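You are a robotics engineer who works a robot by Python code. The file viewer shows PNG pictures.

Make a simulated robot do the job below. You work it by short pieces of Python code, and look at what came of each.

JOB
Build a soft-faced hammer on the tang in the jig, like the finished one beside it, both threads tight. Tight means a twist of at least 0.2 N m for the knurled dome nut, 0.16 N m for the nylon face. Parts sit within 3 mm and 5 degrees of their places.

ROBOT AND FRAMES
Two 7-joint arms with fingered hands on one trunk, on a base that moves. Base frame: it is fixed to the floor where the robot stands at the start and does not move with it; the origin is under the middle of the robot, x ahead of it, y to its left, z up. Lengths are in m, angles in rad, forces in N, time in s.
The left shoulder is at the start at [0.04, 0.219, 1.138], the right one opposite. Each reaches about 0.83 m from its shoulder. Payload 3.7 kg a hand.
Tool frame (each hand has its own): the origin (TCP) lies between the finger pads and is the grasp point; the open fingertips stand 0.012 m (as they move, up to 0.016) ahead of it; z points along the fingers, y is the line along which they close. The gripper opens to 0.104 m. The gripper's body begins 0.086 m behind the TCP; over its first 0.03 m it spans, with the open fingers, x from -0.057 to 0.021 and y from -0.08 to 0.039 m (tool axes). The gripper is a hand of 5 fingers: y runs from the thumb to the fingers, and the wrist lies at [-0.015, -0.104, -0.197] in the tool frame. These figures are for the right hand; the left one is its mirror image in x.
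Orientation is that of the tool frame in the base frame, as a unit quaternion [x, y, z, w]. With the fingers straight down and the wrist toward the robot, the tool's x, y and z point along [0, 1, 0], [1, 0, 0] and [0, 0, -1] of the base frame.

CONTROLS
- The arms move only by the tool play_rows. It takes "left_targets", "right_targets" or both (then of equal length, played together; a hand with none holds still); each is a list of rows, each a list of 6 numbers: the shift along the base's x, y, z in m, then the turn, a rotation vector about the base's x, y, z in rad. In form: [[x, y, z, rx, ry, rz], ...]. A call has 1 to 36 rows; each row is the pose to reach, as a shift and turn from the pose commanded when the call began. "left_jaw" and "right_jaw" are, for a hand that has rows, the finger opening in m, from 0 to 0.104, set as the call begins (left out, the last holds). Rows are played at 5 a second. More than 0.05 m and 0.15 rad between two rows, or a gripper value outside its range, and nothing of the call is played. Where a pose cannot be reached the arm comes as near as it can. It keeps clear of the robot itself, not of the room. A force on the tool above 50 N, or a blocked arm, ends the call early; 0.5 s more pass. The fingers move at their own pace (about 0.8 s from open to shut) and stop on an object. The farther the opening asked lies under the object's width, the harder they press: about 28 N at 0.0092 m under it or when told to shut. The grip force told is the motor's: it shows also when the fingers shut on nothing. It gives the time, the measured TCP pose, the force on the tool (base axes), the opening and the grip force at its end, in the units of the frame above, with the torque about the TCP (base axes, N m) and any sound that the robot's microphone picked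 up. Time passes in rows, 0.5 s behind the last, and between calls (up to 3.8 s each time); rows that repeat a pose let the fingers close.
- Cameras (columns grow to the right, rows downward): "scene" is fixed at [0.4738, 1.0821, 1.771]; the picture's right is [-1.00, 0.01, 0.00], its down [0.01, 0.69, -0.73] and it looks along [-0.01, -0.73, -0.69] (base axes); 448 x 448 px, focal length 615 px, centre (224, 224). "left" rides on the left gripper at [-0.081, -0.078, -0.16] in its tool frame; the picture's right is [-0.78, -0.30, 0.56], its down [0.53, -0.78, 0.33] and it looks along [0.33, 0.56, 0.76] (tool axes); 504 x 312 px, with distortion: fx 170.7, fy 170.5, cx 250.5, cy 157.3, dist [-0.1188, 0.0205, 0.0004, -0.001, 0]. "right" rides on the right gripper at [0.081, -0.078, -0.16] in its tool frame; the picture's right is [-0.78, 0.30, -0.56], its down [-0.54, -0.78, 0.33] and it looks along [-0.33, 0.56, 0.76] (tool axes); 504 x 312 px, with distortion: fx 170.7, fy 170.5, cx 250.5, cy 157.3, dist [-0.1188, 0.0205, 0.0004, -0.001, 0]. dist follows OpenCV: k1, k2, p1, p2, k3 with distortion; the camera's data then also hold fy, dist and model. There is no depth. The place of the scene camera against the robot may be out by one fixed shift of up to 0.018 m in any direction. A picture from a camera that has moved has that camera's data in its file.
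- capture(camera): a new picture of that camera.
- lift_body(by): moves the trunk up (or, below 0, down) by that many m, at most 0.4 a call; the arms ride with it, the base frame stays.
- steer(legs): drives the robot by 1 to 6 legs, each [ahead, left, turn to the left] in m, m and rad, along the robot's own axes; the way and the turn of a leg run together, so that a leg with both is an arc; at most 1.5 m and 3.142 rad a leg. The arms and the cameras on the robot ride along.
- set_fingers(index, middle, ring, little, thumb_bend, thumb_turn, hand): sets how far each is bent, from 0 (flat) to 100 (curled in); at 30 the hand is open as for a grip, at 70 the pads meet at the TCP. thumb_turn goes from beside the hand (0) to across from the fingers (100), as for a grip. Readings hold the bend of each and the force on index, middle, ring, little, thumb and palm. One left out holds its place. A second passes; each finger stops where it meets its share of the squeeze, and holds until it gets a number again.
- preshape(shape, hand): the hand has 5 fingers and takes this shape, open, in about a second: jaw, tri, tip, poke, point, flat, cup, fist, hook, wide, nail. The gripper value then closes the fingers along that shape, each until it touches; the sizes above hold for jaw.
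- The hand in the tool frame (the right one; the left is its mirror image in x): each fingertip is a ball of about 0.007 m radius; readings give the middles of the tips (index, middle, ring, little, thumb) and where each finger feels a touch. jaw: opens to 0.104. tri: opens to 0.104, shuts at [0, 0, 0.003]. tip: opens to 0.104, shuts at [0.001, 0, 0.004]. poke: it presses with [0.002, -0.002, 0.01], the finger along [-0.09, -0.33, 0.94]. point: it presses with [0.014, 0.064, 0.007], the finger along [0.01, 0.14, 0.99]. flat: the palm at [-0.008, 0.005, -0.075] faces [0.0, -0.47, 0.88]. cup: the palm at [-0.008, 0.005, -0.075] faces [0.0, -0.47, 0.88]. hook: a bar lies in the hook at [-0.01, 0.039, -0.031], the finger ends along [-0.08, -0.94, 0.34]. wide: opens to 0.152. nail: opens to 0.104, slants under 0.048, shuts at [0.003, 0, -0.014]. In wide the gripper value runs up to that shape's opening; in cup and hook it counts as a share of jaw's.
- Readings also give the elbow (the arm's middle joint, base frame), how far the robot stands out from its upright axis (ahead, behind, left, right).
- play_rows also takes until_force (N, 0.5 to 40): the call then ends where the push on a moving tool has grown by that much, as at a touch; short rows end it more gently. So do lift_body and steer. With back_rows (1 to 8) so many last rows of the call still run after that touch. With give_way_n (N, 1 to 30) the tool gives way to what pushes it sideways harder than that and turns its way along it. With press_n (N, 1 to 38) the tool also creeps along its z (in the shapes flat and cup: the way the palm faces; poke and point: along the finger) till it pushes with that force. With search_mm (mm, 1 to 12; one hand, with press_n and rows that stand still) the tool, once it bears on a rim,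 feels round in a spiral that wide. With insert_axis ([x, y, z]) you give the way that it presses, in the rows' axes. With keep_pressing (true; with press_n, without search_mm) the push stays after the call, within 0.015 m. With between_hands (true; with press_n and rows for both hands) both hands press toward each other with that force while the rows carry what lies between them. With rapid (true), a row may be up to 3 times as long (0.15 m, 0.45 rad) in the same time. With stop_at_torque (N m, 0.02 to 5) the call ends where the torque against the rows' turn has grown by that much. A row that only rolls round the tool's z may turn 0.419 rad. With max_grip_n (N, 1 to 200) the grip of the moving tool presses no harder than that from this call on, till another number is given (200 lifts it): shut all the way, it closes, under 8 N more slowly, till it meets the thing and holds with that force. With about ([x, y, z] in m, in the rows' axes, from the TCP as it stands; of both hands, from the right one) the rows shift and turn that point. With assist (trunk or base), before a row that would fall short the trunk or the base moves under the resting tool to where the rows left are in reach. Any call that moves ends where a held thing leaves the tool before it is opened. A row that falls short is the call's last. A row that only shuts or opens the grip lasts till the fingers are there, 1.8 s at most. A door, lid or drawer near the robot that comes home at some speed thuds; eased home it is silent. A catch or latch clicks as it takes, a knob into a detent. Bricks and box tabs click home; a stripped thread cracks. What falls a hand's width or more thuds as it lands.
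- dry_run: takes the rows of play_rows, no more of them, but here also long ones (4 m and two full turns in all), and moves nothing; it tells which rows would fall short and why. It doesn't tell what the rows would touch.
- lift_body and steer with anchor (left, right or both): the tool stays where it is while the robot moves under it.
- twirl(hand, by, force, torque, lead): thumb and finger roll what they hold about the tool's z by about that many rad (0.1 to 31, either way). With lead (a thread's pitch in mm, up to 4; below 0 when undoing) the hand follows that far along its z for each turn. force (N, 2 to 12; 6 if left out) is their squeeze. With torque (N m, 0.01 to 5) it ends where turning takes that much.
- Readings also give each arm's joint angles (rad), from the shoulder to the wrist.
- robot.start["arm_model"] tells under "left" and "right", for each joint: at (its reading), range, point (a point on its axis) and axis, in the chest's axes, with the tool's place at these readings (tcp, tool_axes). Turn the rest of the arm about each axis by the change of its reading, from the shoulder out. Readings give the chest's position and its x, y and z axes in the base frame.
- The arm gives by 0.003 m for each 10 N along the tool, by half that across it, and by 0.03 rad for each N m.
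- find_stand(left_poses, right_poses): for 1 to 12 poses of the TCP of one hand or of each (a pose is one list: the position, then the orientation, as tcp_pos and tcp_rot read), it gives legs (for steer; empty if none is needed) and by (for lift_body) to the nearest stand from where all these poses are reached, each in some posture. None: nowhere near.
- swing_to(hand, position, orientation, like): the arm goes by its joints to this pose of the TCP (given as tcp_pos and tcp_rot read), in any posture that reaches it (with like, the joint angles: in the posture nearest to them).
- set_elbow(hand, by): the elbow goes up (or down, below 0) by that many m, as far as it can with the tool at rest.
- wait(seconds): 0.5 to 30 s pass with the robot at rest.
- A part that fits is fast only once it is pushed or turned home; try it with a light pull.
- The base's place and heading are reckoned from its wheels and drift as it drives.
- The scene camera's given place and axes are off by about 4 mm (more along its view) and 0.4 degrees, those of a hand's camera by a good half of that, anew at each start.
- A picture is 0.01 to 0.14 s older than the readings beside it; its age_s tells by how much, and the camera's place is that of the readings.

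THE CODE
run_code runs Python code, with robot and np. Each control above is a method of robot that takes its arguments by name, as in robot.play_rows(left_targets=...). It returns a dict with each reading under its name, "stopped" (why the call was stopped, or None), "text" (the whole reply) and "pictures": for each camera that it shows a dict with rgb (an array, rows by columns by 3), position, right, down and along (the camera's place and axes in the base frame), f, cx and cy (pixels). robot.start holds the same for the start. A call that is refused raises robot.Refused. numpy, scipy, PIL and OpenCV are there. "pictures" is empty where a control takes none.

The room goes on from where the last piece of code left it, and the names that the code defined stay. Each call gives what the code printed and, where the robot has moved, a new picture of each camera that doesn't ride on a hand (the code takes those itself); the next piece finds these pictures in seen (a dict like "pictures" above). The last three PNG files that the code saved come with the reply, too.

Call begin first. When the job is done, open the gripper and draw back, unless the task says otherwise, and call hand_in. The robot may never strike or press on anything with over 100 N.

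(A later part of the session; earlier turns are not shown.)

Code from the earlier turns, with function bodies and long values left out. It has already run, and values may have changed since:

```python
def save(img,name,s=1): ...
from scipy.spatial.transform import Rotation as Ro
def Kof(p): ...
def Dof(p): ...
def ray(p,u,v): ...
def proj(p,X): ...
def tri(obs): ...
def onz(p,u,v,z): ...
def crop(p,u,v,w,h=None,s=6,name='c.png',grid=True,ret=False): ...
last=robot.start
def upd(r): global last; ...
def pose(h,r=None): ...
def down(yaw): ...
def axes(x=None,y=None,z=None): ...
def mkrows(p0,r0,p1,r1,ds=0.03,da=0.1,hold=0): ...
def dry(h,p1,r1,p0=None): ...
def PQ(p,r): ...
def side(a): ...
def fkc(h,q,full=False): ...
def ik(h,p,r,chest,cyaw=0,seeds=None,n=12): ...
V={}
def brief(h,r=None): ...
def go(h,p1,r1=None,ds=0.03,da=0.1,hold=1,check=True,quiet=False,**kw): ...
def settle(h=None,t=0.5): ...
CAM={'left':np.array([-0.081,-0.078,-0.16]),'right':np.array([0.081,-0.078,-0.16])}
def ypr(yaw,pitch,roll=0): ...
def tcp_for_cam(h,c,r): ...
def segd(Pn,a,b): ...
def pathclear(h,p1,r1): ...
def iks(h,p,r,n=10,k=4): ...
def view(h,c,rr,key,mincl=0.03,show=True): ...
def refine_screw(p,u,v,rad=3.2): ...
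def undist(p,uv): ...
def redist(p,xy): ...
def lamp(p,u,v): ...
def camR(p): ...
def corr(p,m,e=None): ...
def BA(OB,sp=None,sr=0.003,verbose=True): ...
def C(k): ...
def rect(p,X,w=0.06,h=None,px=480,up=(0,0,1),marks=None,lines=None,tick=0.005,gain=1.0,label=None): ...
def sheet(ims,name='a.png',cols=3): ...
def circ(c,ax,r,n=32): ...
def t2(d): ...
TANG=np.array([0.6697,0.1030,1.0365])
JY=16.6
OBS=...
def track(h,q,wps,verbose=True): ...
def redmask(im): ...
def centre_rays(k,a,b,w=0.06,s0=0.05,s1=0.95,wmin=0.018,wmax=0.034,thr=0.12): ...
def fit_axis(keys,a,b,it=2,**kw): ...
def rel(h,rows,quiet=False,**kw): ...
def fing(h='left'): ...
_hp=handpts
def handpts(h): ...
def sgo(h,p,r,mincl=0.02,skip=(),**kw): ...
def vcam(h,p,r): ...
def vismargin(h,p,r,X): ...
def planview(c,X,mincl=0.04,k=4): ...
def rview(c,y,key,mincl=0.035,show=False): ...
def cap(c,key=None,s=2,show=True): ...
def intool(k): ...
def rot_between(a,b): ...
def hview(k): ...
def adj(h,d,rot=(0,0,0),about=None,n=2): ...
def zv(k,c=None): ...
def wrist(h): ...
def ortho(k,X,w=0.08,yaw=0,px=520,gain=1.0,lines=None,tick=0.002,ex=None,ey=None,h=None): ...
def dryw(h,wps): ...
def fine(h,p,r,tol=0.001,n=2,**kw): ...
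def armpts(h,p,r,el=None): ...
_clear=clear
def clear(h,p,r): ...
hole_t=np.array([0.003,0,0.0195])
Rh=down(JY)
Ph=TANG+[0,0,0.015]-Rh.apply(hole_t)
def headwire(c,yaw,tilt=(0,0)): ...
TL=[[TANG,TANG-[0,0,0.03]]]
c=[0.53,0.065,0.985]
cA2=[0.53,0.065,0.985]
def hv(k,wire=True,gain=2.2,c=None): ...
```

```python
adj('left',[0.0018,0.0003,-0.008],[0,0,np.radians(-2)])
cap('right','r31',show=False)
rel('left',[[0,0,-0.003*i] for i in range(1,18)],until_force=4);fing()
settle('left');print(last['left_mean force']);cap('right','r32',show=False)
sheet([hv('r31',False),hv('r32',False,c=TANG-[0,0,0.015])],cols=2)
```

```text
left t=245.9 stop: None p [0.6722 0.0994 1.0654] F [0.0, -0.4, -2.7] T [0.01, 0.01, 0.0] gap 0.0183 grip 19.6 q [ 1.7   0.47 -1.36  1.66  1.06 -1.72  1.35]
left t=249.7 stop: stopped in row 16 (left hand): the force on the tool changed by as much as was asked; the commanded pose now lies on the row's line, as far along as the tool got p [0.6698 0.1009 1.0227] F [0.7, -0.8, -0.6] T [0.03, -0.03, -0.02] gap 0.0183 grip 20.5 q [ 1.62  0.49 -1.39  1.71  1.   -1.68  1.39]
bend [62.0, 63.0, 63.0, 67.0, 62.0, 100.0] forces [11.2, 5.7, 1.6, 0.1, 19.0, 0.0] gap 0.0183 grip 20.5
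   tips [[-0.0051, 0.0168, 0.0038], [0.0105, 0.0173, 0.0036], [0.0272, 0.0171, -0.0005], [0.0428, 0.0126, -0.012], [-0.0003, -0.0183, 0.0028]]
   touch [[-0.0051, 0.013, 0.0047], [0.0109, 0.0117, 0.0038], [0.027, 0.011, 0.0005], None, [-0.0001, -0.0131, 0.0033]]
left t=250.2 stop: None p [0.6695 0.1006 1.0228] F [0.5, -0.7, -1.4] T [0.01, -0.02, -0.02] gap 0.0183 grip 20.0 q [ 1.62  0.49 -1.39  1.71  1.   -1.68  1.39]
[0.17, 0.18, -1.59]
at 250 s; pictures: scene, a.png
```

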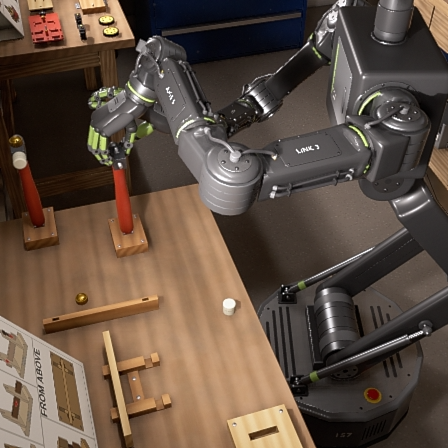

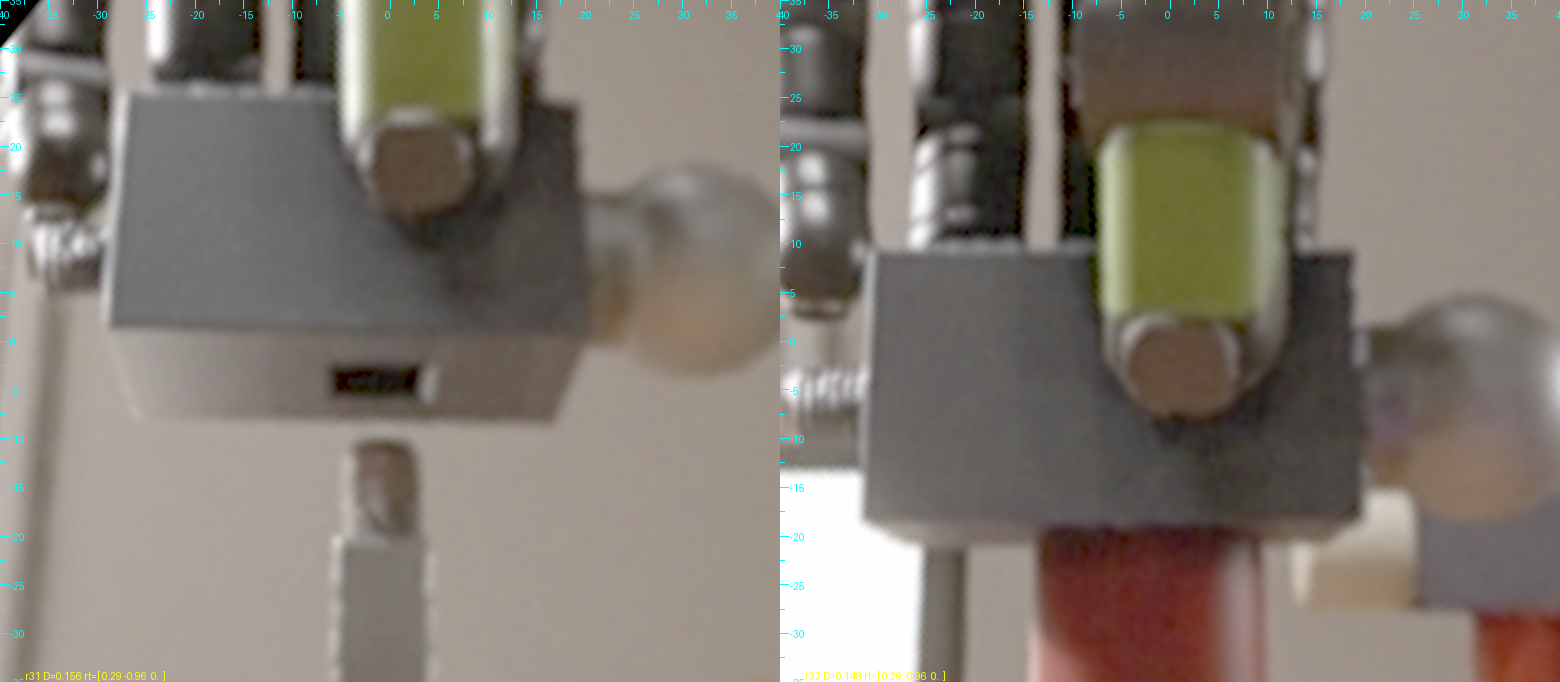

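```python
rel('left',[[0,0,-0.0007*i] for i in range(1,5)],until_force=4);settle('left');print(last['left_mean force'])
HELD=[]
rel('left',[[0,0,0]]*3,jaw=0.05)
rel('left',[[0,0,0.012*i] for i in range(1,6)])
u_s=np.array([-np.sin(np.radians(JY)),np.cos(np.radians(JY)),0]);u_n=np.array([np.cos(np.radians(JY)),np.sin(np.radians(JY)),0])
OBS['head']=(TANG-[0,0,0.022]+u_s*0.03,TANG-[0,0,0.022]-u_s*0.035,0.018)
sgo('left',[0.665,0.17,1.075],down(0),mincl=0.01);settle();cap('left','l37');cap('right','r33')
sheet([ortho('l37',TANG-[0,0,0.009],0.09,JY+90,780,gain=1.5),hv('r33',False,c=TANG-[0,0,0.015])])
```

```text
left t=251.7 stop: stopped in row 4 (left hand): the force on the tool changed by as much as was asked; the commanded pose now lies on the row's line, as far along as the tool got p [0.6699 0.1008 1.0227] F [-0.2, 0.9, -0.7] T [-0.03, 0.02, 0.0] gap 0.0183 grip 19.9 q [ 1.62  0.49 -1.39  1.71  1.   -1.68  1.39]
left t=252.2 stop: None p [0.6699 0.1009 1.0227] F [-0.2, 0.4, -1.3] T [0.0, -0.03, -0.01] gap 0.0183 grip 19.3 q [ 1.62  0.49 -1.39  1.71  0.99 -1.68  1.39]
[-0.21, -0.66, -0.64]
left t=253.7 stop: None p [0.6701 0.1007 1.0223] F [0.2, 0.6, -0.8] T [0.0, -0.01, 0.02] gap 0.0493 grip 0.0 q [ 1.62  0.49 -1.39  1.71  0.99 -1.67  1.39]
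left t=255.3 stop: None p [0.6691 0.1001 1.0811] F [0.7, -0.2, 0.4] T [-0.02, 0.04, -0.01] gap 0.0493 grip 0.1 q [ 1.71  0.46 -1.32  1.65  1.07 -1.76  1.32]
{'tang': 0.045, 'ref': 0.118, 'refhead': 0.111, 'jig': 0.253, 'head': 0.051, 'table': 0.281, 'other': 0.074}
left t=256.8 stop: None p [0.6651 0.1673 1.0778] F [0.1, -0.9, 0.3] T [-0.01, 0.04, -0.03] gap 0.0493 grip 0.1 q [ 1.68  0.71 -1.28  1.74  1.16 -1.57  0.96]
    err mm [ 0.1 -2.7  2.8] deg [ 0.24 -0.24 -0.24]
at 257 s; pictures: scene, l37.png, r33.png, a.png
```

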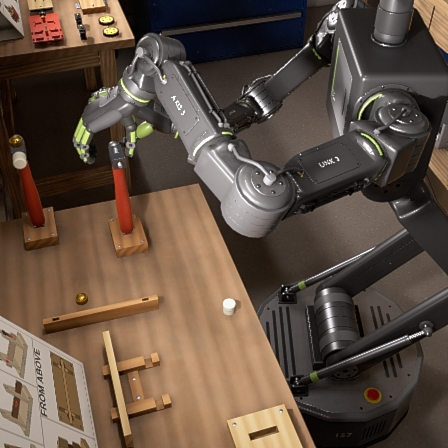

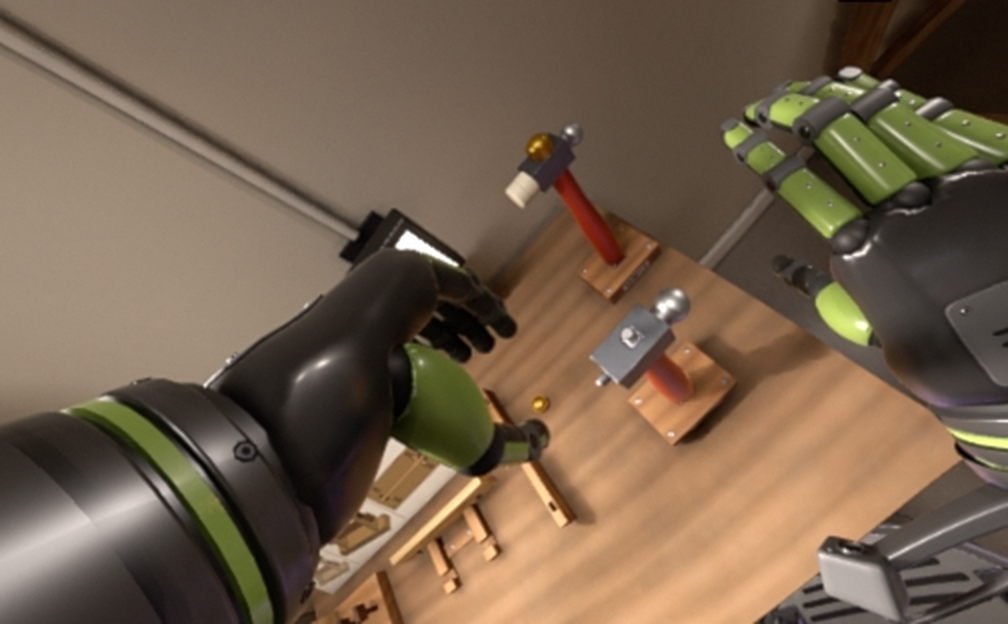

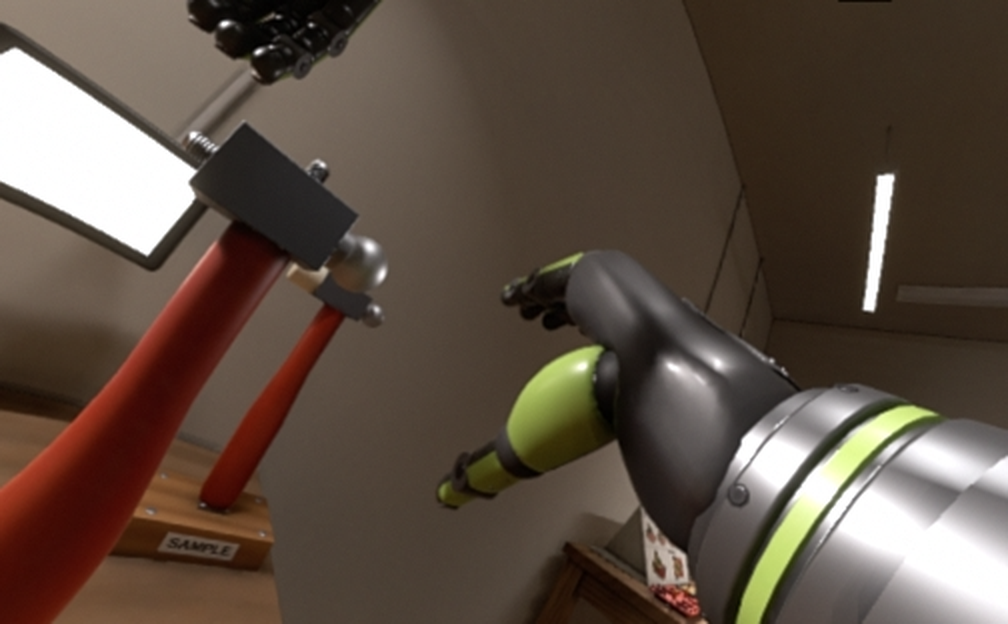

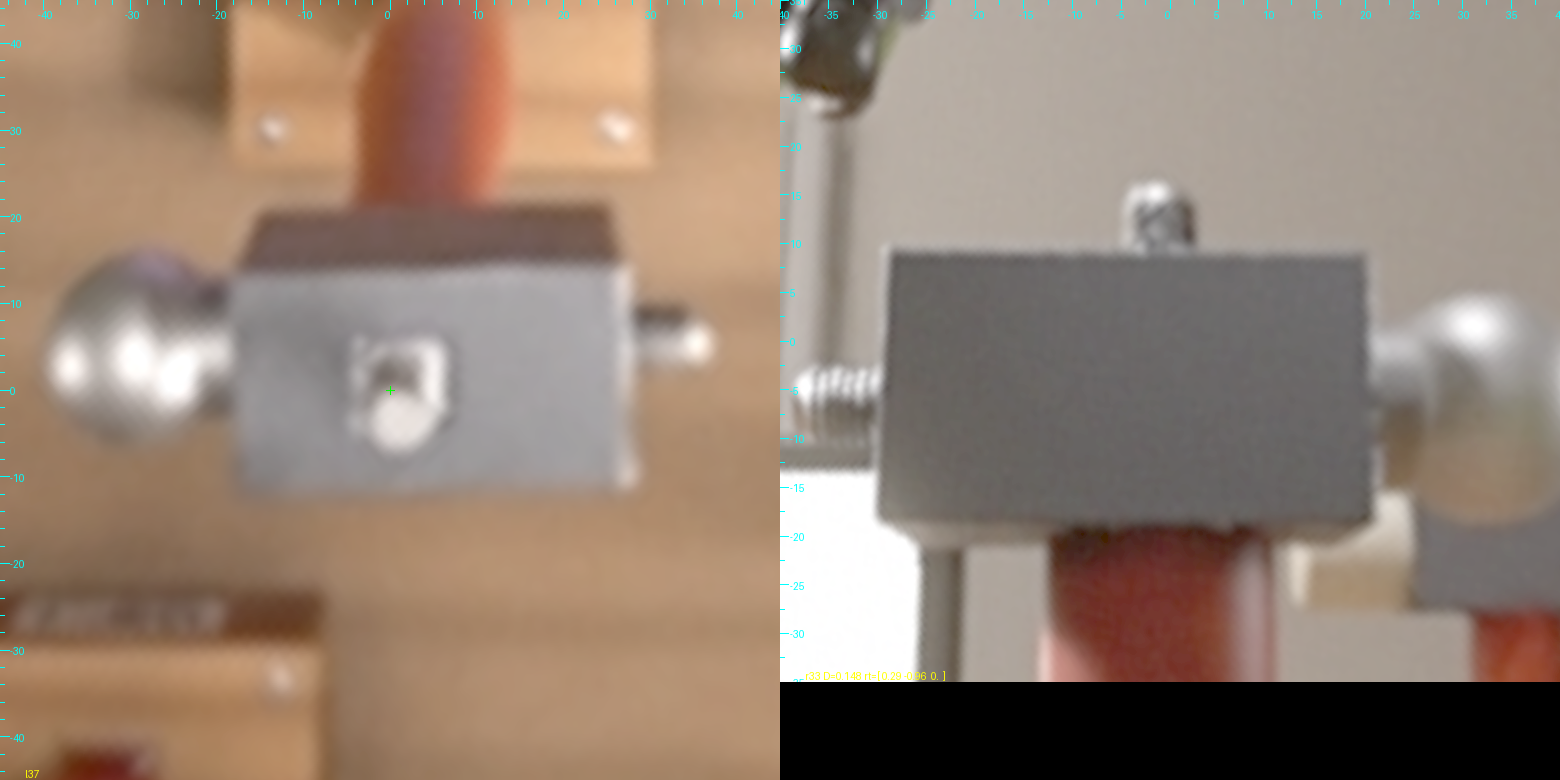

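```python
OBS['board']=([0.735,0.42,0.78],[0.82,0.445,1.02],0.01);OBS['bar']=([0.585,0.305,0.795],[0.83,0.36,0.795],0.018)
sgo('left',[0.70,0.27,1.0],down(0))
upd(robot.preshape(shape='tip',hand='left'));fing()
sgo('left',[0.73,0.30,0.89],down(-10),jaw=0.045);settle();cap('left','l38');fing()
```

```text
{'tang': 0.061, 'ref': 0.136, 'refhead': 0.109, 'jig': 0.21, 'head': 0.056, 'board': 0.109, 'bar': 0.176, 'table': 0.206, 'other': 0.111}
left t=259.1 stop: None p [0.7019 0.2726 0.9966] F [0.1, 0.6, -0.2] T [-0.03, -0.01, -0.01] gap 0.0493 grip 0.0 q [ 1.49  0.92 -1.29  1.65  1.11 -1.3   0.73]
    err mm [ 1.9  2.6 -3.4] deg [ 0.08 -0.08 -0.24]
bend [33.0, 90.0, 94.0, 94.0, 34.0, 98.0] forces [0.0, 0.1, 0.0, 0.0, 0.0, 0.0] gap 0.0941 grip 0.1
   tips [[-0.0003, 0.0544, 0.0039], [0.0088, -0.0028, -0.0429], [0.0253, -0.0064, -0.0531], [0.0369, -0.0091, -0.0588], [-0.0004, -0.0588, 0.0016]]
   touch None
{'tang': 0.081, 'ref': 0.175, 'refhead': 0.131, 'jig': 0.158, 'head': 0.057, 'board': 0.074, 'bar': 0.064, 'table': 0.096, 'other': 0.141}
left t=261.7 stop: None p [0.7307 0.3005 0.8914] F [0.8, 0.2, 0.8] T [0.02, 0.0, -0.01] gap 0.0449 grip 0.1 q [ 1.31  0.91 -1.35  1.44  1.16 -0.96  0.42]
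    err mm [0.7 0.5 1.4] deg [-0.16  0.01  0.18]
bend [52.0, 93.0, 95.0, 96.0, 53.0, 100.0] forces [0.1, 0.0, 0.0, 0.0, 0.0, 0.0] gap 0.0449 grip 0.0
   tips [[0.0002, 0.0299, 0.0036], [0.0095, -0.0045, -0.0471], [0.0253, -0.0073, -0.0551], [0.0366, -0.0083, -0.0627], [0.0011, -0.0312, 0.003]]
   touch None
at 262 s; pictures: scene, l38.png
```

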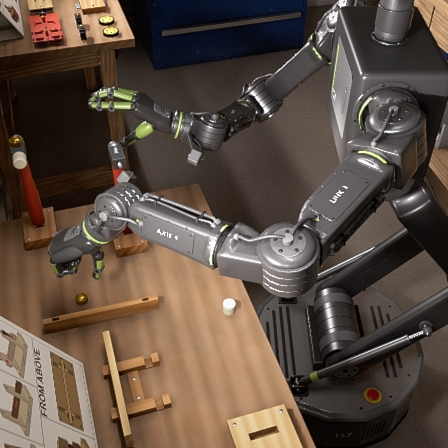

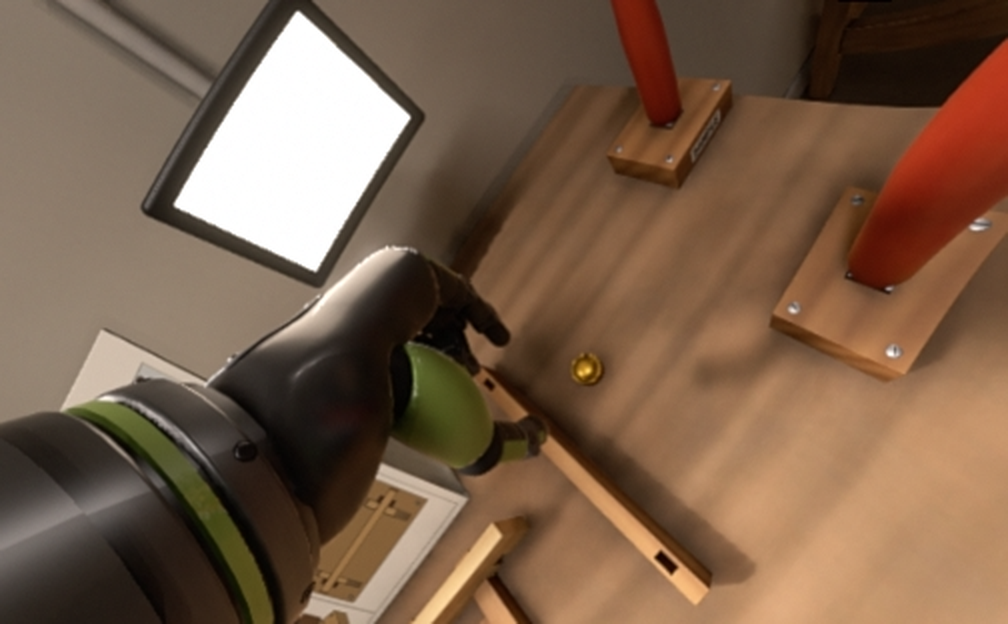

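```python
sgo('left',[0.745,0.275,0.85],down(-45));settle();cap('left','l39')
nut=t2(dict(l38=(587,368),l35=(692,42),l18=(503,111),l31=(619,171),r15=(75,598),l21=(512,122)))
m1=t2(dict(l38=(666,562),l35=(680,159),l31=(638,267),l27=(0,0)) if 0 else dict(l38=(666,562),l35=(680,159),l31=(638,267)))
m2=t2(dict(l38=(488,383),l35=(588,32),l31=(546,171)))
ub=(m2-m1)/np.linalg.norm(m2-m1);print(ub,np.cross(ub,nut-m1))
nb=np.array([nut[0],nut[1],0.78])
def nutwire(b,r=0.0115,h=0.010): return [circ(b,[0,0,1],r),circ(b+[0,0,h],[0,0,1],r)]
sheet([rect(k,nb+[0,0,0.008],0.04,px=400,lines=nutwire(nb),marks=[],tick=0.0025,gain=1.3) for k in ('l38','l39','r15','r27','r29','l35','l18','r6')],cols=4)
```

```text
{'tang': 0.088, 'ref': 0.135, 'refhead': 0.138, 'jig': 0.115, 'head': 0.06, 'board': 0.079, 'bar': 0.025, 'table': 0.056, 'other': 0.143}
left t=264.1 stop: None p [0.744  0.2745 0.85  ] F [0.4, 0.1, -0.2] T [-0.04, -0.01, -0.03] gap 0.0449 grip 0.0 q [ 1.22  0.74 -1.23  1.07  1.66 -0.98 -0.62]
    err mm [-1.  -0.5  0. ] deg [ 0.02  0.26 -0.08]
[0.7475 0.2787 0.7861] [1.4 0.3 0.3 0.5 1.2 1.2]
[0.6136 0.3031 0.812 ] [0.1 0.8 0.7]
[0.7844 0.3506 0.8098] [0.5 0.8 1.2]
[ 0.9634  0.2677 -0.0126] [-0.0072  0.0233 -0.0594]
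at 265 s; pictures: scene, l39.png, a.png
```

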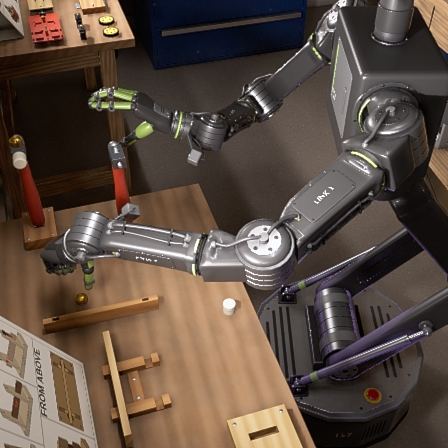

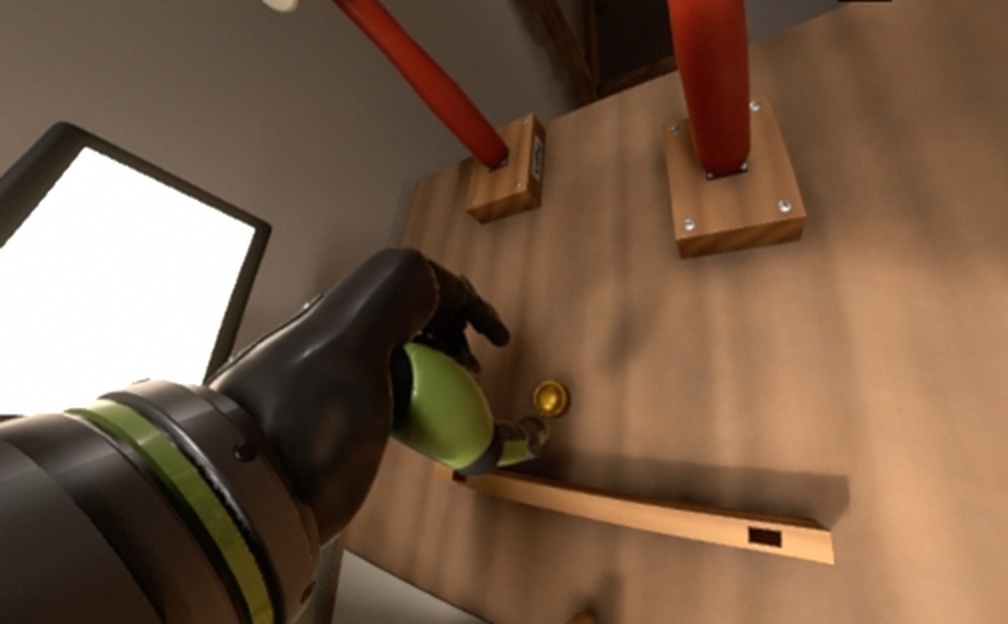

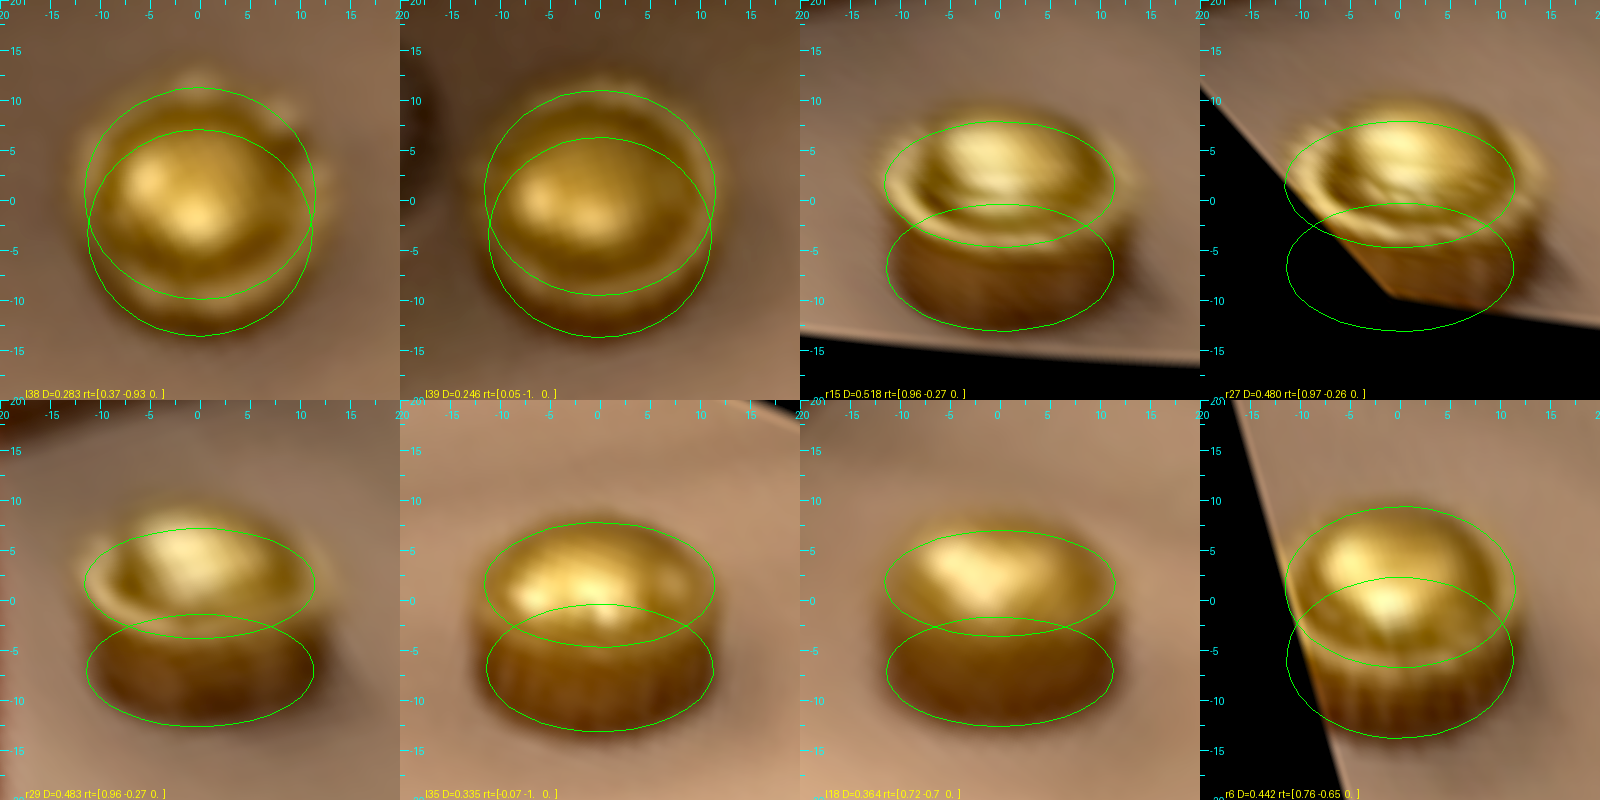

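```python
nb=np.array([0.7478,0.2786,0.78]);Rn=down(-25)
go('left',nb+[0,0,0.04],Rn,jaw=0.04,ds=0.015);settle();cap('left','l40',show=False)
def nutcheck(k,zc=0.790):
    t,r=V[k]['L'];z=r.inv().apply([0,0,zc-t[2]])[2]
    return ortho(intool(k),[0,0,z],0.06,ex=[1,0,0],ey=[0,-1,0],lines=[circ([0,0,z],[0,0,1],0.012)],gain=1.5,tick=0.001)
d=nb[:2]-pose('left')[0][:2]
rel('left',[[d[0]*0.6,d[1]*0.6,-0.004*i] for i in range(1,7)]);settle();cap('left','l41');fing()
sheet([nutcheck('l40'),nutcheck('l41')])
```

```text
left t=265.8 stop: None p [0.7462 0.2785 0.8207] F [0.8, 1.1, 0.1] T [-0.01, 0.0, 0.02] gap 0.0412 grip 0.1 q [ 1.21  0.79 -1.36  1.21  1.38 -0.79 -0.05]
    err mm [-1.6 -0.1  0.7] deg [ 0.06 -0.1  -0.16]
left t=267.7 stop: None p [0.7476 0.2787 0.7962] F [-0.3, -0.8, -0.6] T [0.03, -0.02, -0.02] gap 0.041 grip 0.1 q [ 1.17  0.77 -1.36  1.17  1.38 -0.75 -0.07]
bend [54.0, 93.0, 95.0, 96.0, 54.0, 100.0] forces [0.0, 0.0, 0.0, 0.1, 0.0, 0.0] gap 0.041 grip 0.0
   tips [[0.0001, 0.0265, 0.0033], [0.0095, -0.0045, -0.0471], [0.0253, -0.0073, -0.0551], [0.0366, -0.0083, -0.0627], [0.0001, -0.0289, 0.002]]
   touch None
at 268 s; pictures: scene, l41.png, a.png
```

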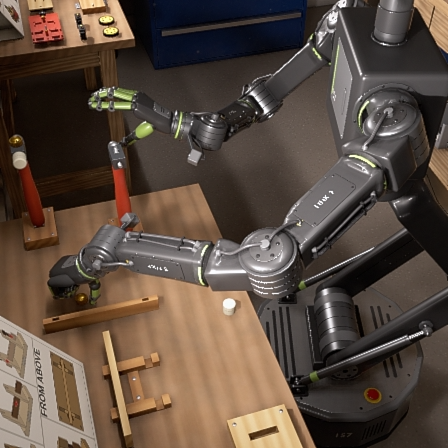

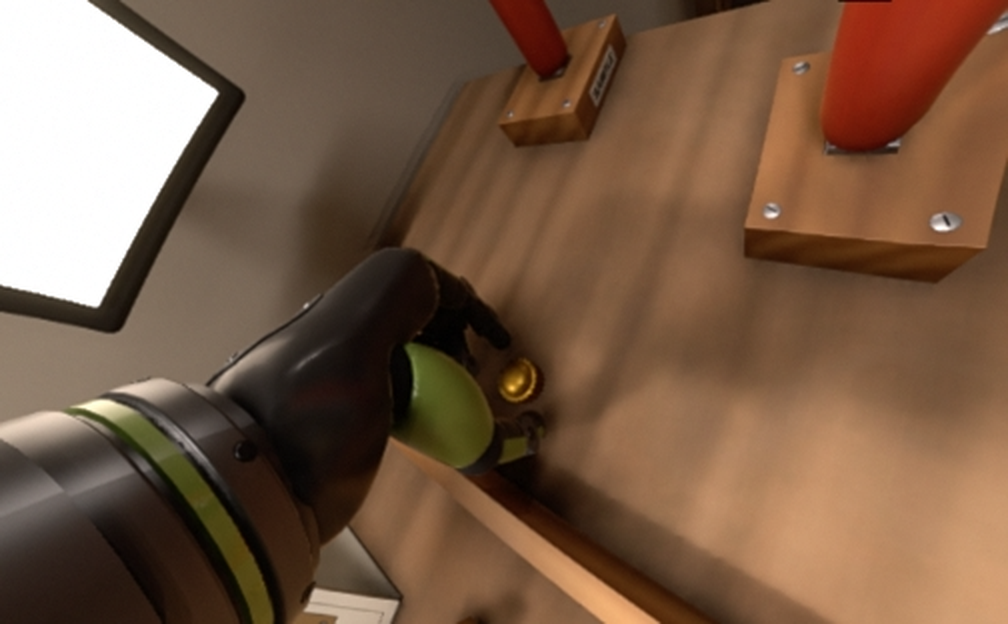

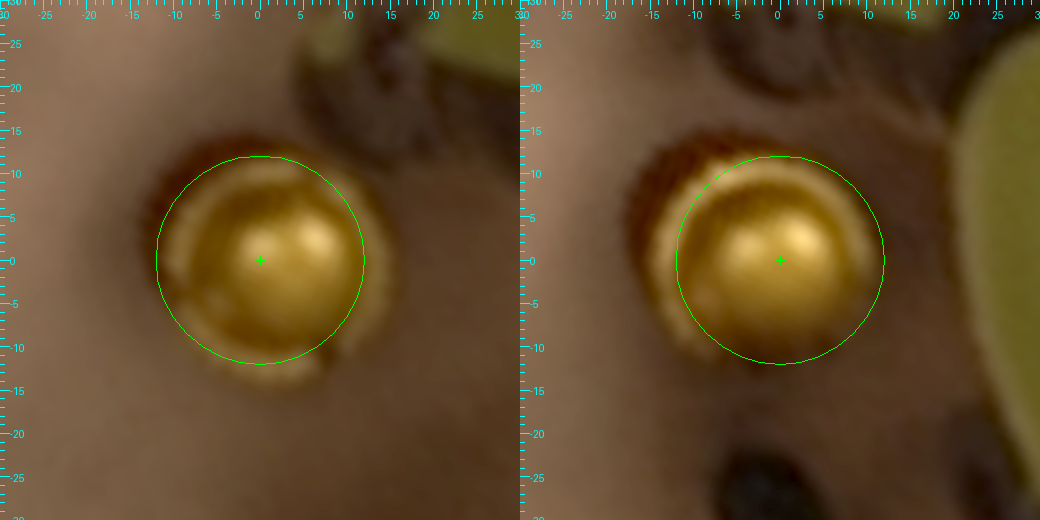

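```python
d=Rn.apply([-0.0013,0.0005,0])
rel('left',[[d[0],d[1],0]]+[[d[0],d[1],-0.001*i] for i in range(1,10)],until_force=2.5);settle('left');print(last['left_mean force']);fing()
cap('left','l42',show=False)
def nutcheck2(k,z):
    tips=last['left_fingertips']
    p=intool(k);o=p['position'];L=[circ([0,0,z],[0,0,1],0.012)]
    for t in (tips[0],tips[4]):
        t=np.array(t);L.append([o+(Y-o)*(z-o[2])/(Y[2]-o[2]) for Y in circ(t,t-o,0.007)])
    return ortho(p,[0,0,z],0.07,ex=[1,0,0],ey=[0,-1,0],lines=L,gain=2,tick=0.001,px=700)
sheet([nutcheck2('l42',0.0005)])
```

```text
left t=270.5 stop: stopped in row 9 (left hand): the force on the tool changed by as much as was asked; the commanded pose now lies on the row's line, as far along as the tool got p [0.7485 0.2776 0.7915] F [-0.1, 0.6, 1.4] T [0.0, -0.05, 0.0] gap 0.0409 grip 0.0 q [ 1.16  0.76 -1.36  1.15  1.38 -0.74 -0.08]
left t=271.0 stop: None p [0.7472 0.2781 0.7917] F [-0.6, 0.6, 2.6] T [-0.02, -0.07, 0.0] gap 0.0385 grip 0.0 q [ 1.16  0.76 -1.36  1.15  1.38 -0.74 -0.08]
[-0.66, 0.41, 2.42]
bend [54.0, 93.0, 95.0, 96.0, 53.0, 100.0] forces [2.0, 0.0, 0.0, 0.1, 0.1, 0.1] gap 0.0385 grip 0.0
   tips [[-0.0002, 0.0268, 0.0043], [0.0095, -0.0045, -0.0471], [0.0253, -0.0073, -0.0551], [0.0366, -0.0083, -0.0627], [0.0001, -0.0289, 0.002]]
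   touch [[-0.0029, 0.0301, 0.0127], None, None, None, None]
at 271 s; pictures: scene, a.png
```

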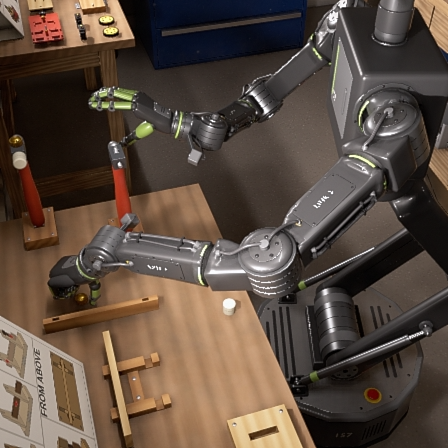

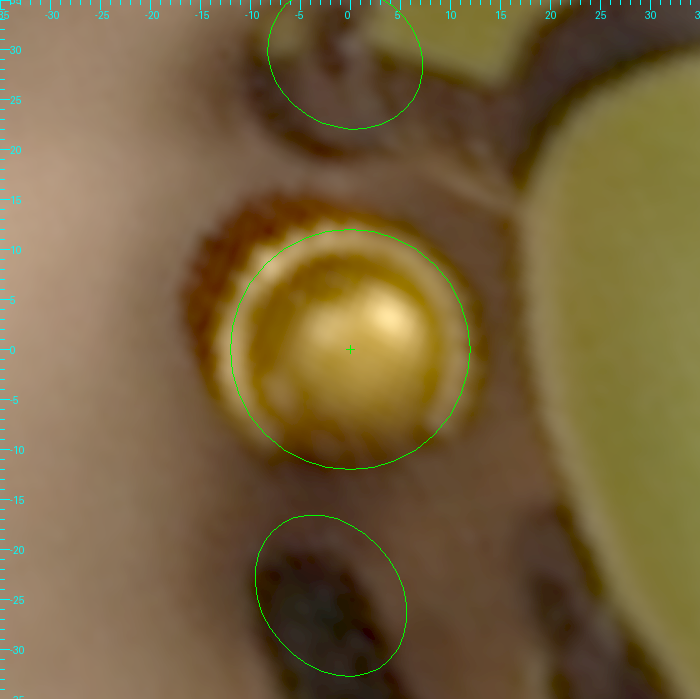

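```python
d=Rn.apply([0.0007,0,0])
rel('left',[[d[0],d[1],0.0012]]*2)
rel('left',[[0,0,0]]*3,jaw=0.030,max_grip_n=6,quiet=True);fing()
rel('left',[[0,0,0]]*4,jaw=0.016,max_grip_n=7);fing();cap('left','l43',show=False)
rel('left',[[0,0,0.003*i] for i in range(1,5)]+[[0,0,0.012]]);settle('left',2);fing();cap('left','l44',show=False)
sheet([nutcheck2('l43',0.0015),nutcheck2('l44',0.0015)])
```

```text
left t=271.9 stop: None p [0.7492 0.2782 0.7937] F [0.7, -0.2, 0.7] T [-0.04, -0.03, 0.0] gap 0.0426 grip 0.0 q [ 1.17  0.76 -1.36  1.15  1.38 -0.74 -0.08]
bend [57.0, 93.0, 95.0, 97.0, 58.0, 100.0] forces [0.1, 0.1, 0.0, 0.1, 0.0, 0.0] gap 0.0314 grip 0.1
   tips [[-0.0006, 0.0226, 0.0038], [0.0093, -0.0046, -0.048], [0.0247, -0.0071, -0.0558], [0.0366, -0.0083, -0.0627], [0.0004, -0.024, 0.0025]]
   touch None
left t=275.5 stop: None p [0.7492 0.278  0.7937] F [-1.2, 1.0, 0.2] T [0.0, -0.01, 0.01] gap 0.0203 grip 7.6 q [ 1.17  0.76 -1.36  1.15  1.38 -0.74 -0.08]
bend [62.0, 100.0, 100.0, 100.0, 61.0, 100.0] forces [5.9, 0.1, 0.0, 0.0, 5.8, 0.0] gap 0.0203 grip 7.6
   tips [[-0.0007, 0.0158, 0.0036], [0.0085, -0.0024, -0.0574], [0.0235, -0.0055, -0.0645], [0.0367, -0.0057, -0.0699], [-0.0003, -0.0177, 0.0036]]
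   touch [[-0.0008, 0.0108, 0.0035], None, None, None, [-0.0006, -0.013, 0.0034]]
left t=277.0 stop: None p [0.7491 0.2787 0.8039] F [0.6, 0.1, -0.6] T [0.0, -0.02, 0.01] gap 0.0203 grip 6.6 q [ 1.18  0.77 -1.35  1.18  1.37 -0.77 -0.06]
left t=279.0 stop: None p [0.749  0.2786 0.8043] F [-0.2, -0.5, -0.6] T [0.01, -0.03, -0.02] gap 0.0203 grip 7.0 q [ 1.18  0.77 -1.35  1.18  1.37 -0.77 -0.06]
bend [62.0, 100.0, 100.0, 100.0, 61.0, 100.0] forces [5.9, 0.0, 0.1, 0.0, 5.8, 0.0] gap 0.0203 grip 7.0
   tips [[-0.0007, 0.0158, 0.0036], [0.0074, -0.0013, -0.059], [0.0249, -0.0037, -0.0663], [0.0367, -0.0057, -0.0699], [-0.0003, -0.0177, 0.0036]]
   touch [[0.0004, 0.0116, 0.0037], None, None, None, [0.0003, -0.013, 0.0026]]
at 279 s; pictures: scene, a.png
```

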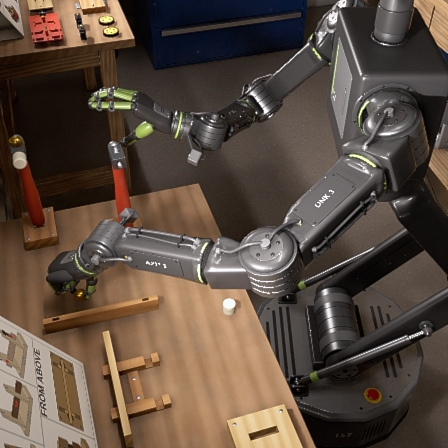

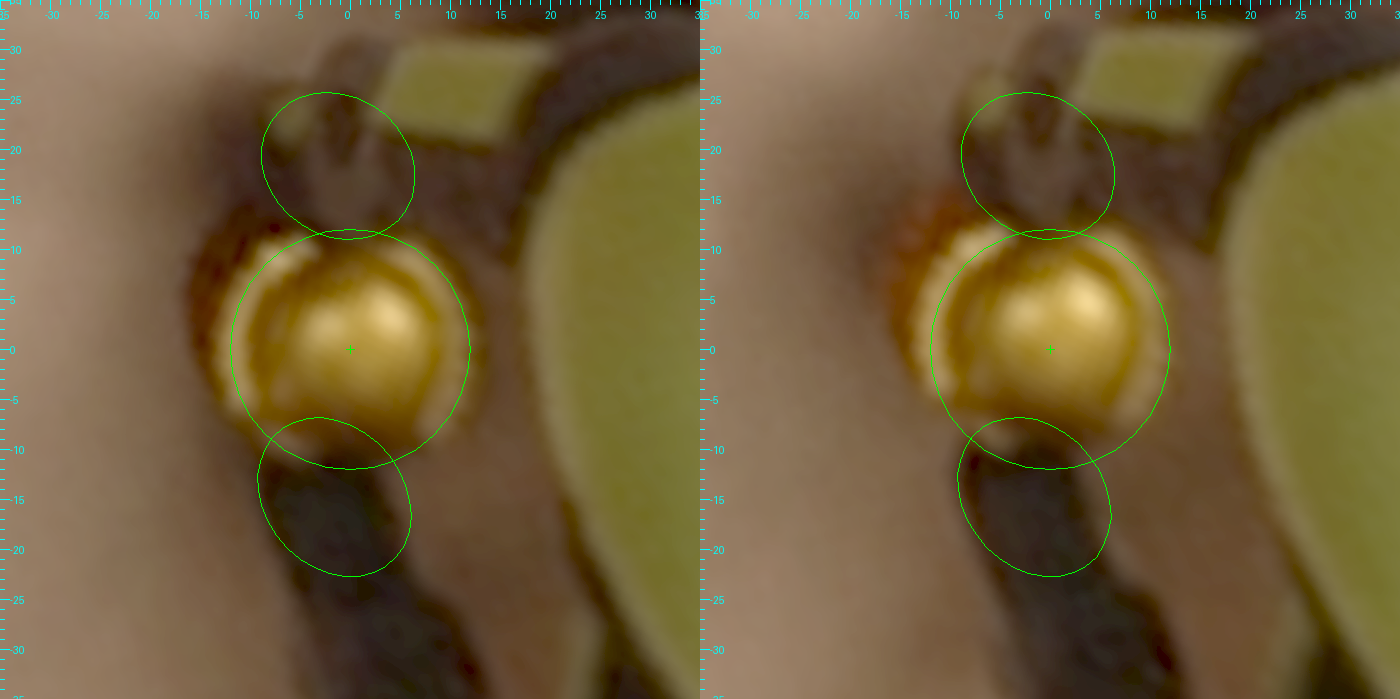

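```python
def handpts(h):
    if h=='left' and last['left_shape']=='tip':
        o=[[0,y,z,0.011] for y,z in [(0.02,0),(0.033,-0.02),(0.04,-0.045),(0.04,-0.07),(-0.02,0),(-0.035,-0.025),(-0.04,-0.05),(-0.04,-0.09)]]
        o+=[[x,y,z,0.012] for x in (0.01,0.03,0.047) for y,z in [(0.0,-0.045),(0.015,-0.035),(0.035,-0.07),(0.02,-0.09),(0,-0.12),(-0.03,-0.11)]]
        o+=[[0.015,-0.104,-0.197,0.055],[0.015,-0.06,-0.14,0.045],list(CAM[h])+[0.035]]
        return np.vstack([o,HELD]) if len(HELD) else np.array(o)
    o=_hp(h)
    return np.vstack([o,HELD]) if h=='left' and len(HELD) else o
HELD=[[0,0,0.003,0.012]]
rel('left',[[0,0,0.01*i] for i in range(1,6)])
sgo('left',[0.71,0.26,1.07],down(0),ds=0.02)
Rh=down(JY);nut_t=np.array([0,-0.0008,0.013]);Ph=TANG+[0,0,0.009]-Rh.apply(nut_t)
sgo('left',Ph+[0,0,0.012],Rh,ds=0.015,mincl=0.005,skip=('tang',))
rel('left',[[0,0,-0.004*i] for i in (1,2,3,3)]);settle();fing();print(pose('left')[0]-Ph)
cap('right','r34',show=False);cap('left','l45',show=False)
rview([0.64,-0.115,1.03],(62,70,0),'r35')
def nv(k,c=None,w=0.05): return rect(k,TANG+[0,0,0.005] if c is None else c,w,w,700,marks=[],gain=1.8,tick=0.001)
print(V['r34']['L'][0],V['r35']['L'][0])
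sheet([nv('r34'),nv('r35')])
```

```text
left t=280.3 stop: None p [0.7476 0.2761 0.8554] F [-0.2, -0.7, -0.9] T [-0.01, -0.03, 0.0] gap 0.0203 grip 6.7 q [ 1.25  0.81 -1.32  1.25  1.37 -0.87 -0.02]
{'tang': 0.076, 'ref': 0.172, 'refhead': 0.132, 'jig': 0.137, 'head': 0.049, 'board': 0.093, 'bar': 0.058, 'table': 0.07, 'other': 0.136}
left t=283.2 stop: None p [0.7103 0.2656 1.069 ] F [-0.6, 0.5, 0.3] T [-0.04, -0.02, 0.01] gap 0.0203 grip 7.2 q [ 1.65  0.84 -1.28  1.55  1.2  -1.42  0.67]
    err mm [ 0.3  5.6 -1. ] deg [ 0.49  0.   -0.32]
{'tang': 0.004, 'ref': 0.149, 'refhead': 0.134, 'jig': 0.24, 'head': 0.023, 'board': 0.17, 'bar': 0.251, 'table': 0.274, 'other': 0.077}
left t=286.1 stop: None p [0.6707 0.0974 1.0714] F [0.3, -0.7, -1.2] T [0.0, -0.02, -0.01] gap 0.0203 grip 6.7 q [ 1.72  0.46 -1.35  1.65  1.07 -1.75  1.37]
    err mm [ 0.2 -5.8  0.9] deg [-0.37 -0.3  -0.18]
left t=287.0 stop: None p [0.6712 0.1005 1.0584] F [0.8, -0.2, -0.1] T [0.02, 0.01, 0.0] gap 0.0203 grip 7.0 q [ 1.69  0.47 -1.36  1.66  1.05 -1.73  1.37]
bend [62.0, 100.0, 100.0, 100.0, 61.0, 100.0] forces [5.8, 0.0, 0.0, 0.0, 5.8, 0.1] gap 0.0203 grip 7.5
   tips [[-0.0007, 0.0158, 0.0036], [0.0074, -0.0013, -0.059], [0.0249, -0.0037, -0.0663], [0.0367, -0.0057, -0.0699], [-0.0003, -0.0177, 0.0036]]
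   touch [[-0.0002, 0.0118, 0.0032], None, None, None, [0.0002, -0.0125, 0.0035]]
[ 0.0007 -0.0028  0.    ]
{'tang': 0.086, 'ref': 0.076, 'refhead': 0.077, 'jig': 0.143, 'head': 0.059, 'board': 0.404, 'bar': 0.267, 'table': 0.142, 'other': 0.073}
[0.6712 0.1004 1.0585] [0.6713 0.1003 1.0582]
at 291 s; pictures: scene, a.png
```

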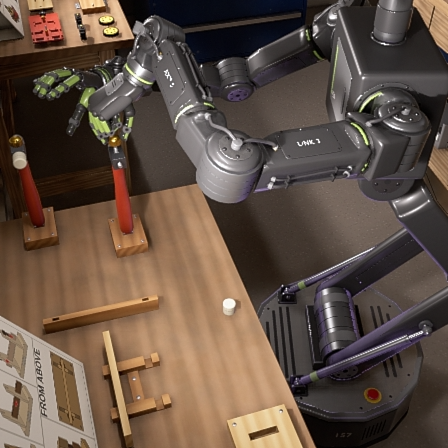

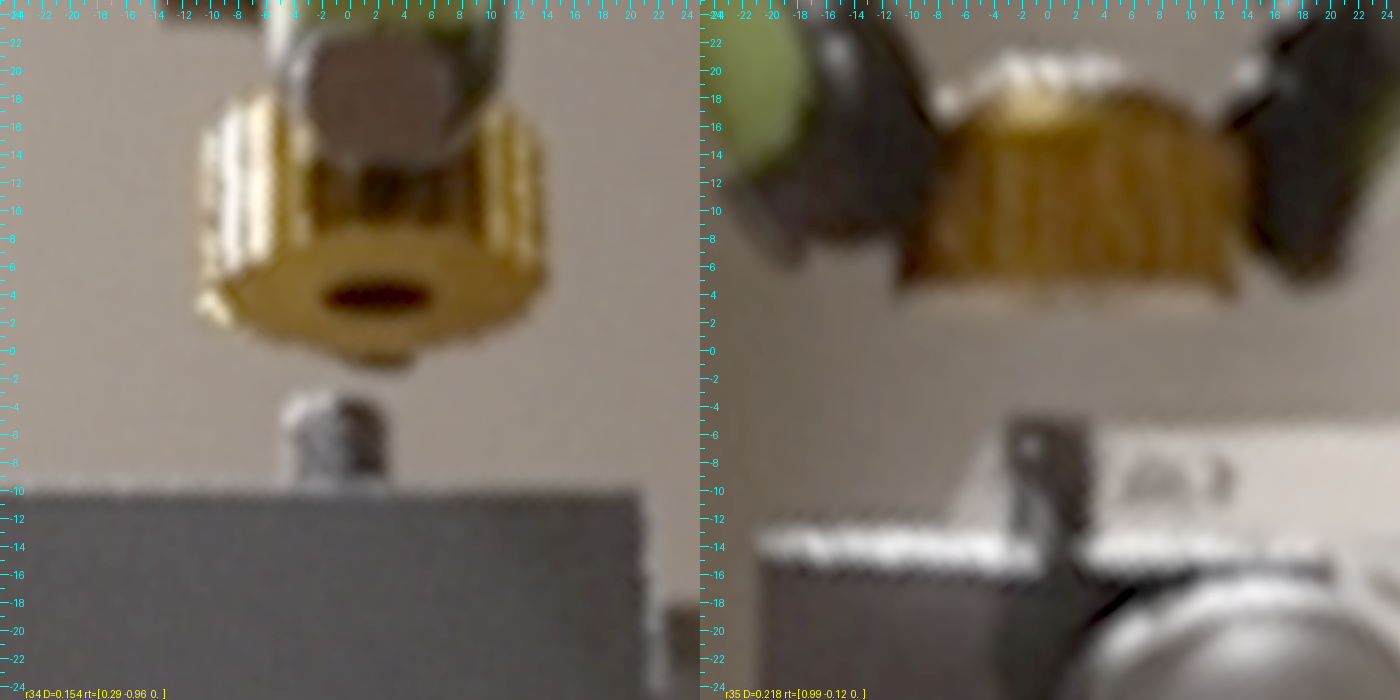

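```python
adj('left',[-0.0009,0.0028,-0.005]);settle();cap('right','r36',show=False)
rview([0.535,0.065,1.01],(0,65,0),'r37',mincl=0.03)
print(V['r36']['L'][0],V['r37']['L'][0])
sheet([nv('r37'),nv('r36')])
```

```text
left t=292.2 stop: None p [0.6708 0.1038 1.0544] F [-0.1, -0.3, -0.6] T [0.01, 0.0, 0.0] gap 0.0203 grip 6.8 q [ 1.68  0.48 -1.36  1.68  1.04 -1.73  1.38]
{'tang': 0.081, 'ref': 0.078, 'refhead': 0.078, 'jig': 0.149, 'head': 0.057, 'board': 0.406, 'bar': 0.273, 'table': 0.165, 'other': 0.072}
[0.6707 0.1038 1.0543] [0.6707 0.104  1.0543]
at 297 s; pictures: scene, a.png
```

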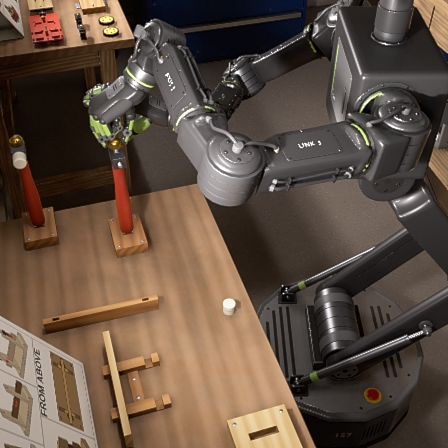

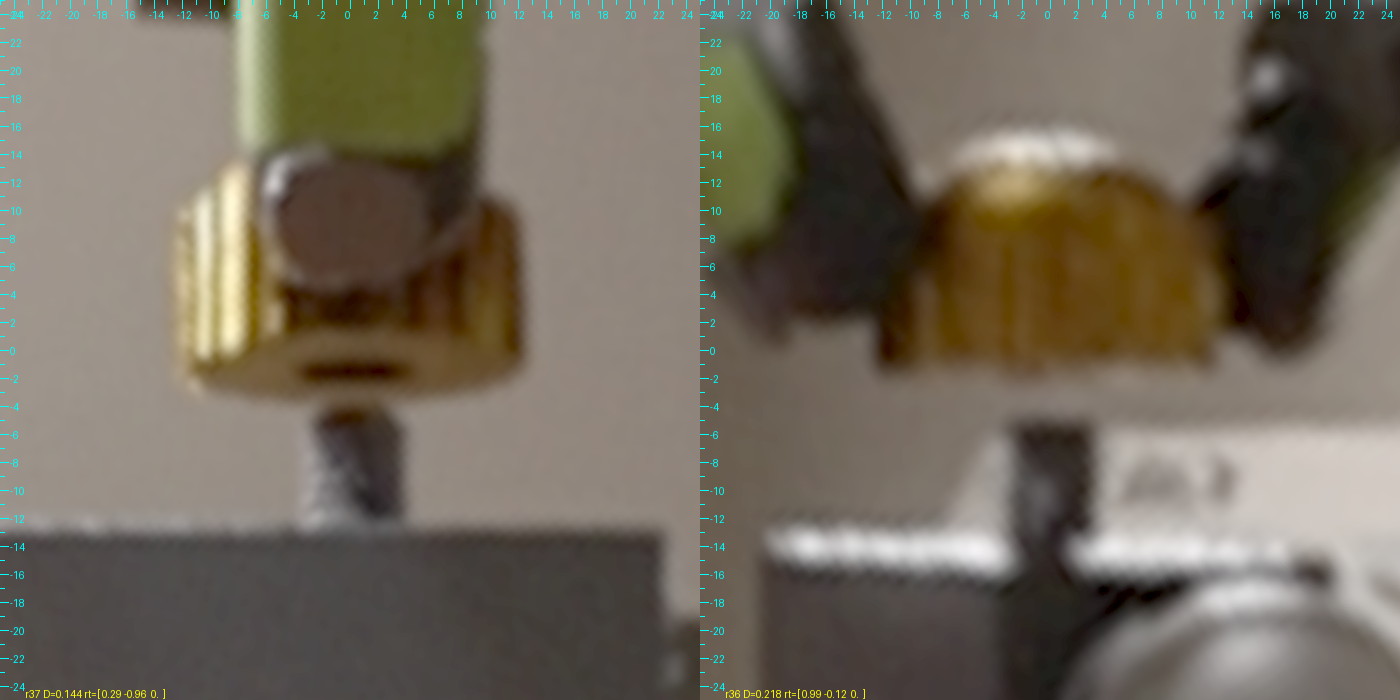

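```python
r=rel('left',[[0.0005,0.0001,-0.001*i] for i in range(1,12)],until_force=2.5);settle('left');print(last['left_mean force']);fing()
print([l for l in r['text'].split('\n') if 'allow' in l or 'sound' in l or 'heard' in l])
cap('right','r38',show=False);sheet([nv('r38')])
```

```text
left t=299.6 stop: stopped in row 11 (left hand): the force on the tool changed by as much as was asked; the commanded pose now lies on the row's line, as far along as the tool got p [0.6701 0.1021 1.045 ] F [-0.2, 0.0, 1.0] T [0.02, -0.04, -0.02] gap 0.0198 grip 7.0 q [ 1.66  0.48 -1.37  1.68  1.03 -1.72  1.39]
left t=300.1 stop: None p [0.67   0.1023 1.045 ] F [0.2, 0.2, 0.6] T [-0.02, -0.03, 0.04] gap 0.0198 grip 6.3 q [ 1.66  0.48 -1.37  1.69  1.03 -1.72  1.39]
[-0.11, 0.55, 0.73]
bend [62.0, 100.0, 100.0, 100.0, 61.0, 100.0] forces [6.7, 0.0, 0.0, 0.0, 6.7, 0.0] gap 0.0198 grip 6.3
   tips [[0.0001, 0.0167, 0.0039], [0.0074, -0.0013, -0.059], [0.0249, -0.0037, -0.0663], [0.0367, -0.0057, -0.0699], [-0.0003, -0.0177, 0.0036]]
   touch [[-0.0004, 0.0115, 0.0043], None, None, None, [-0.0002, -0.0119, 0.0031]]
["left joints allow a turn about the tool's z of: [2.618, -1.745]"]
at 300 s; pictures: scene, a.png
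```

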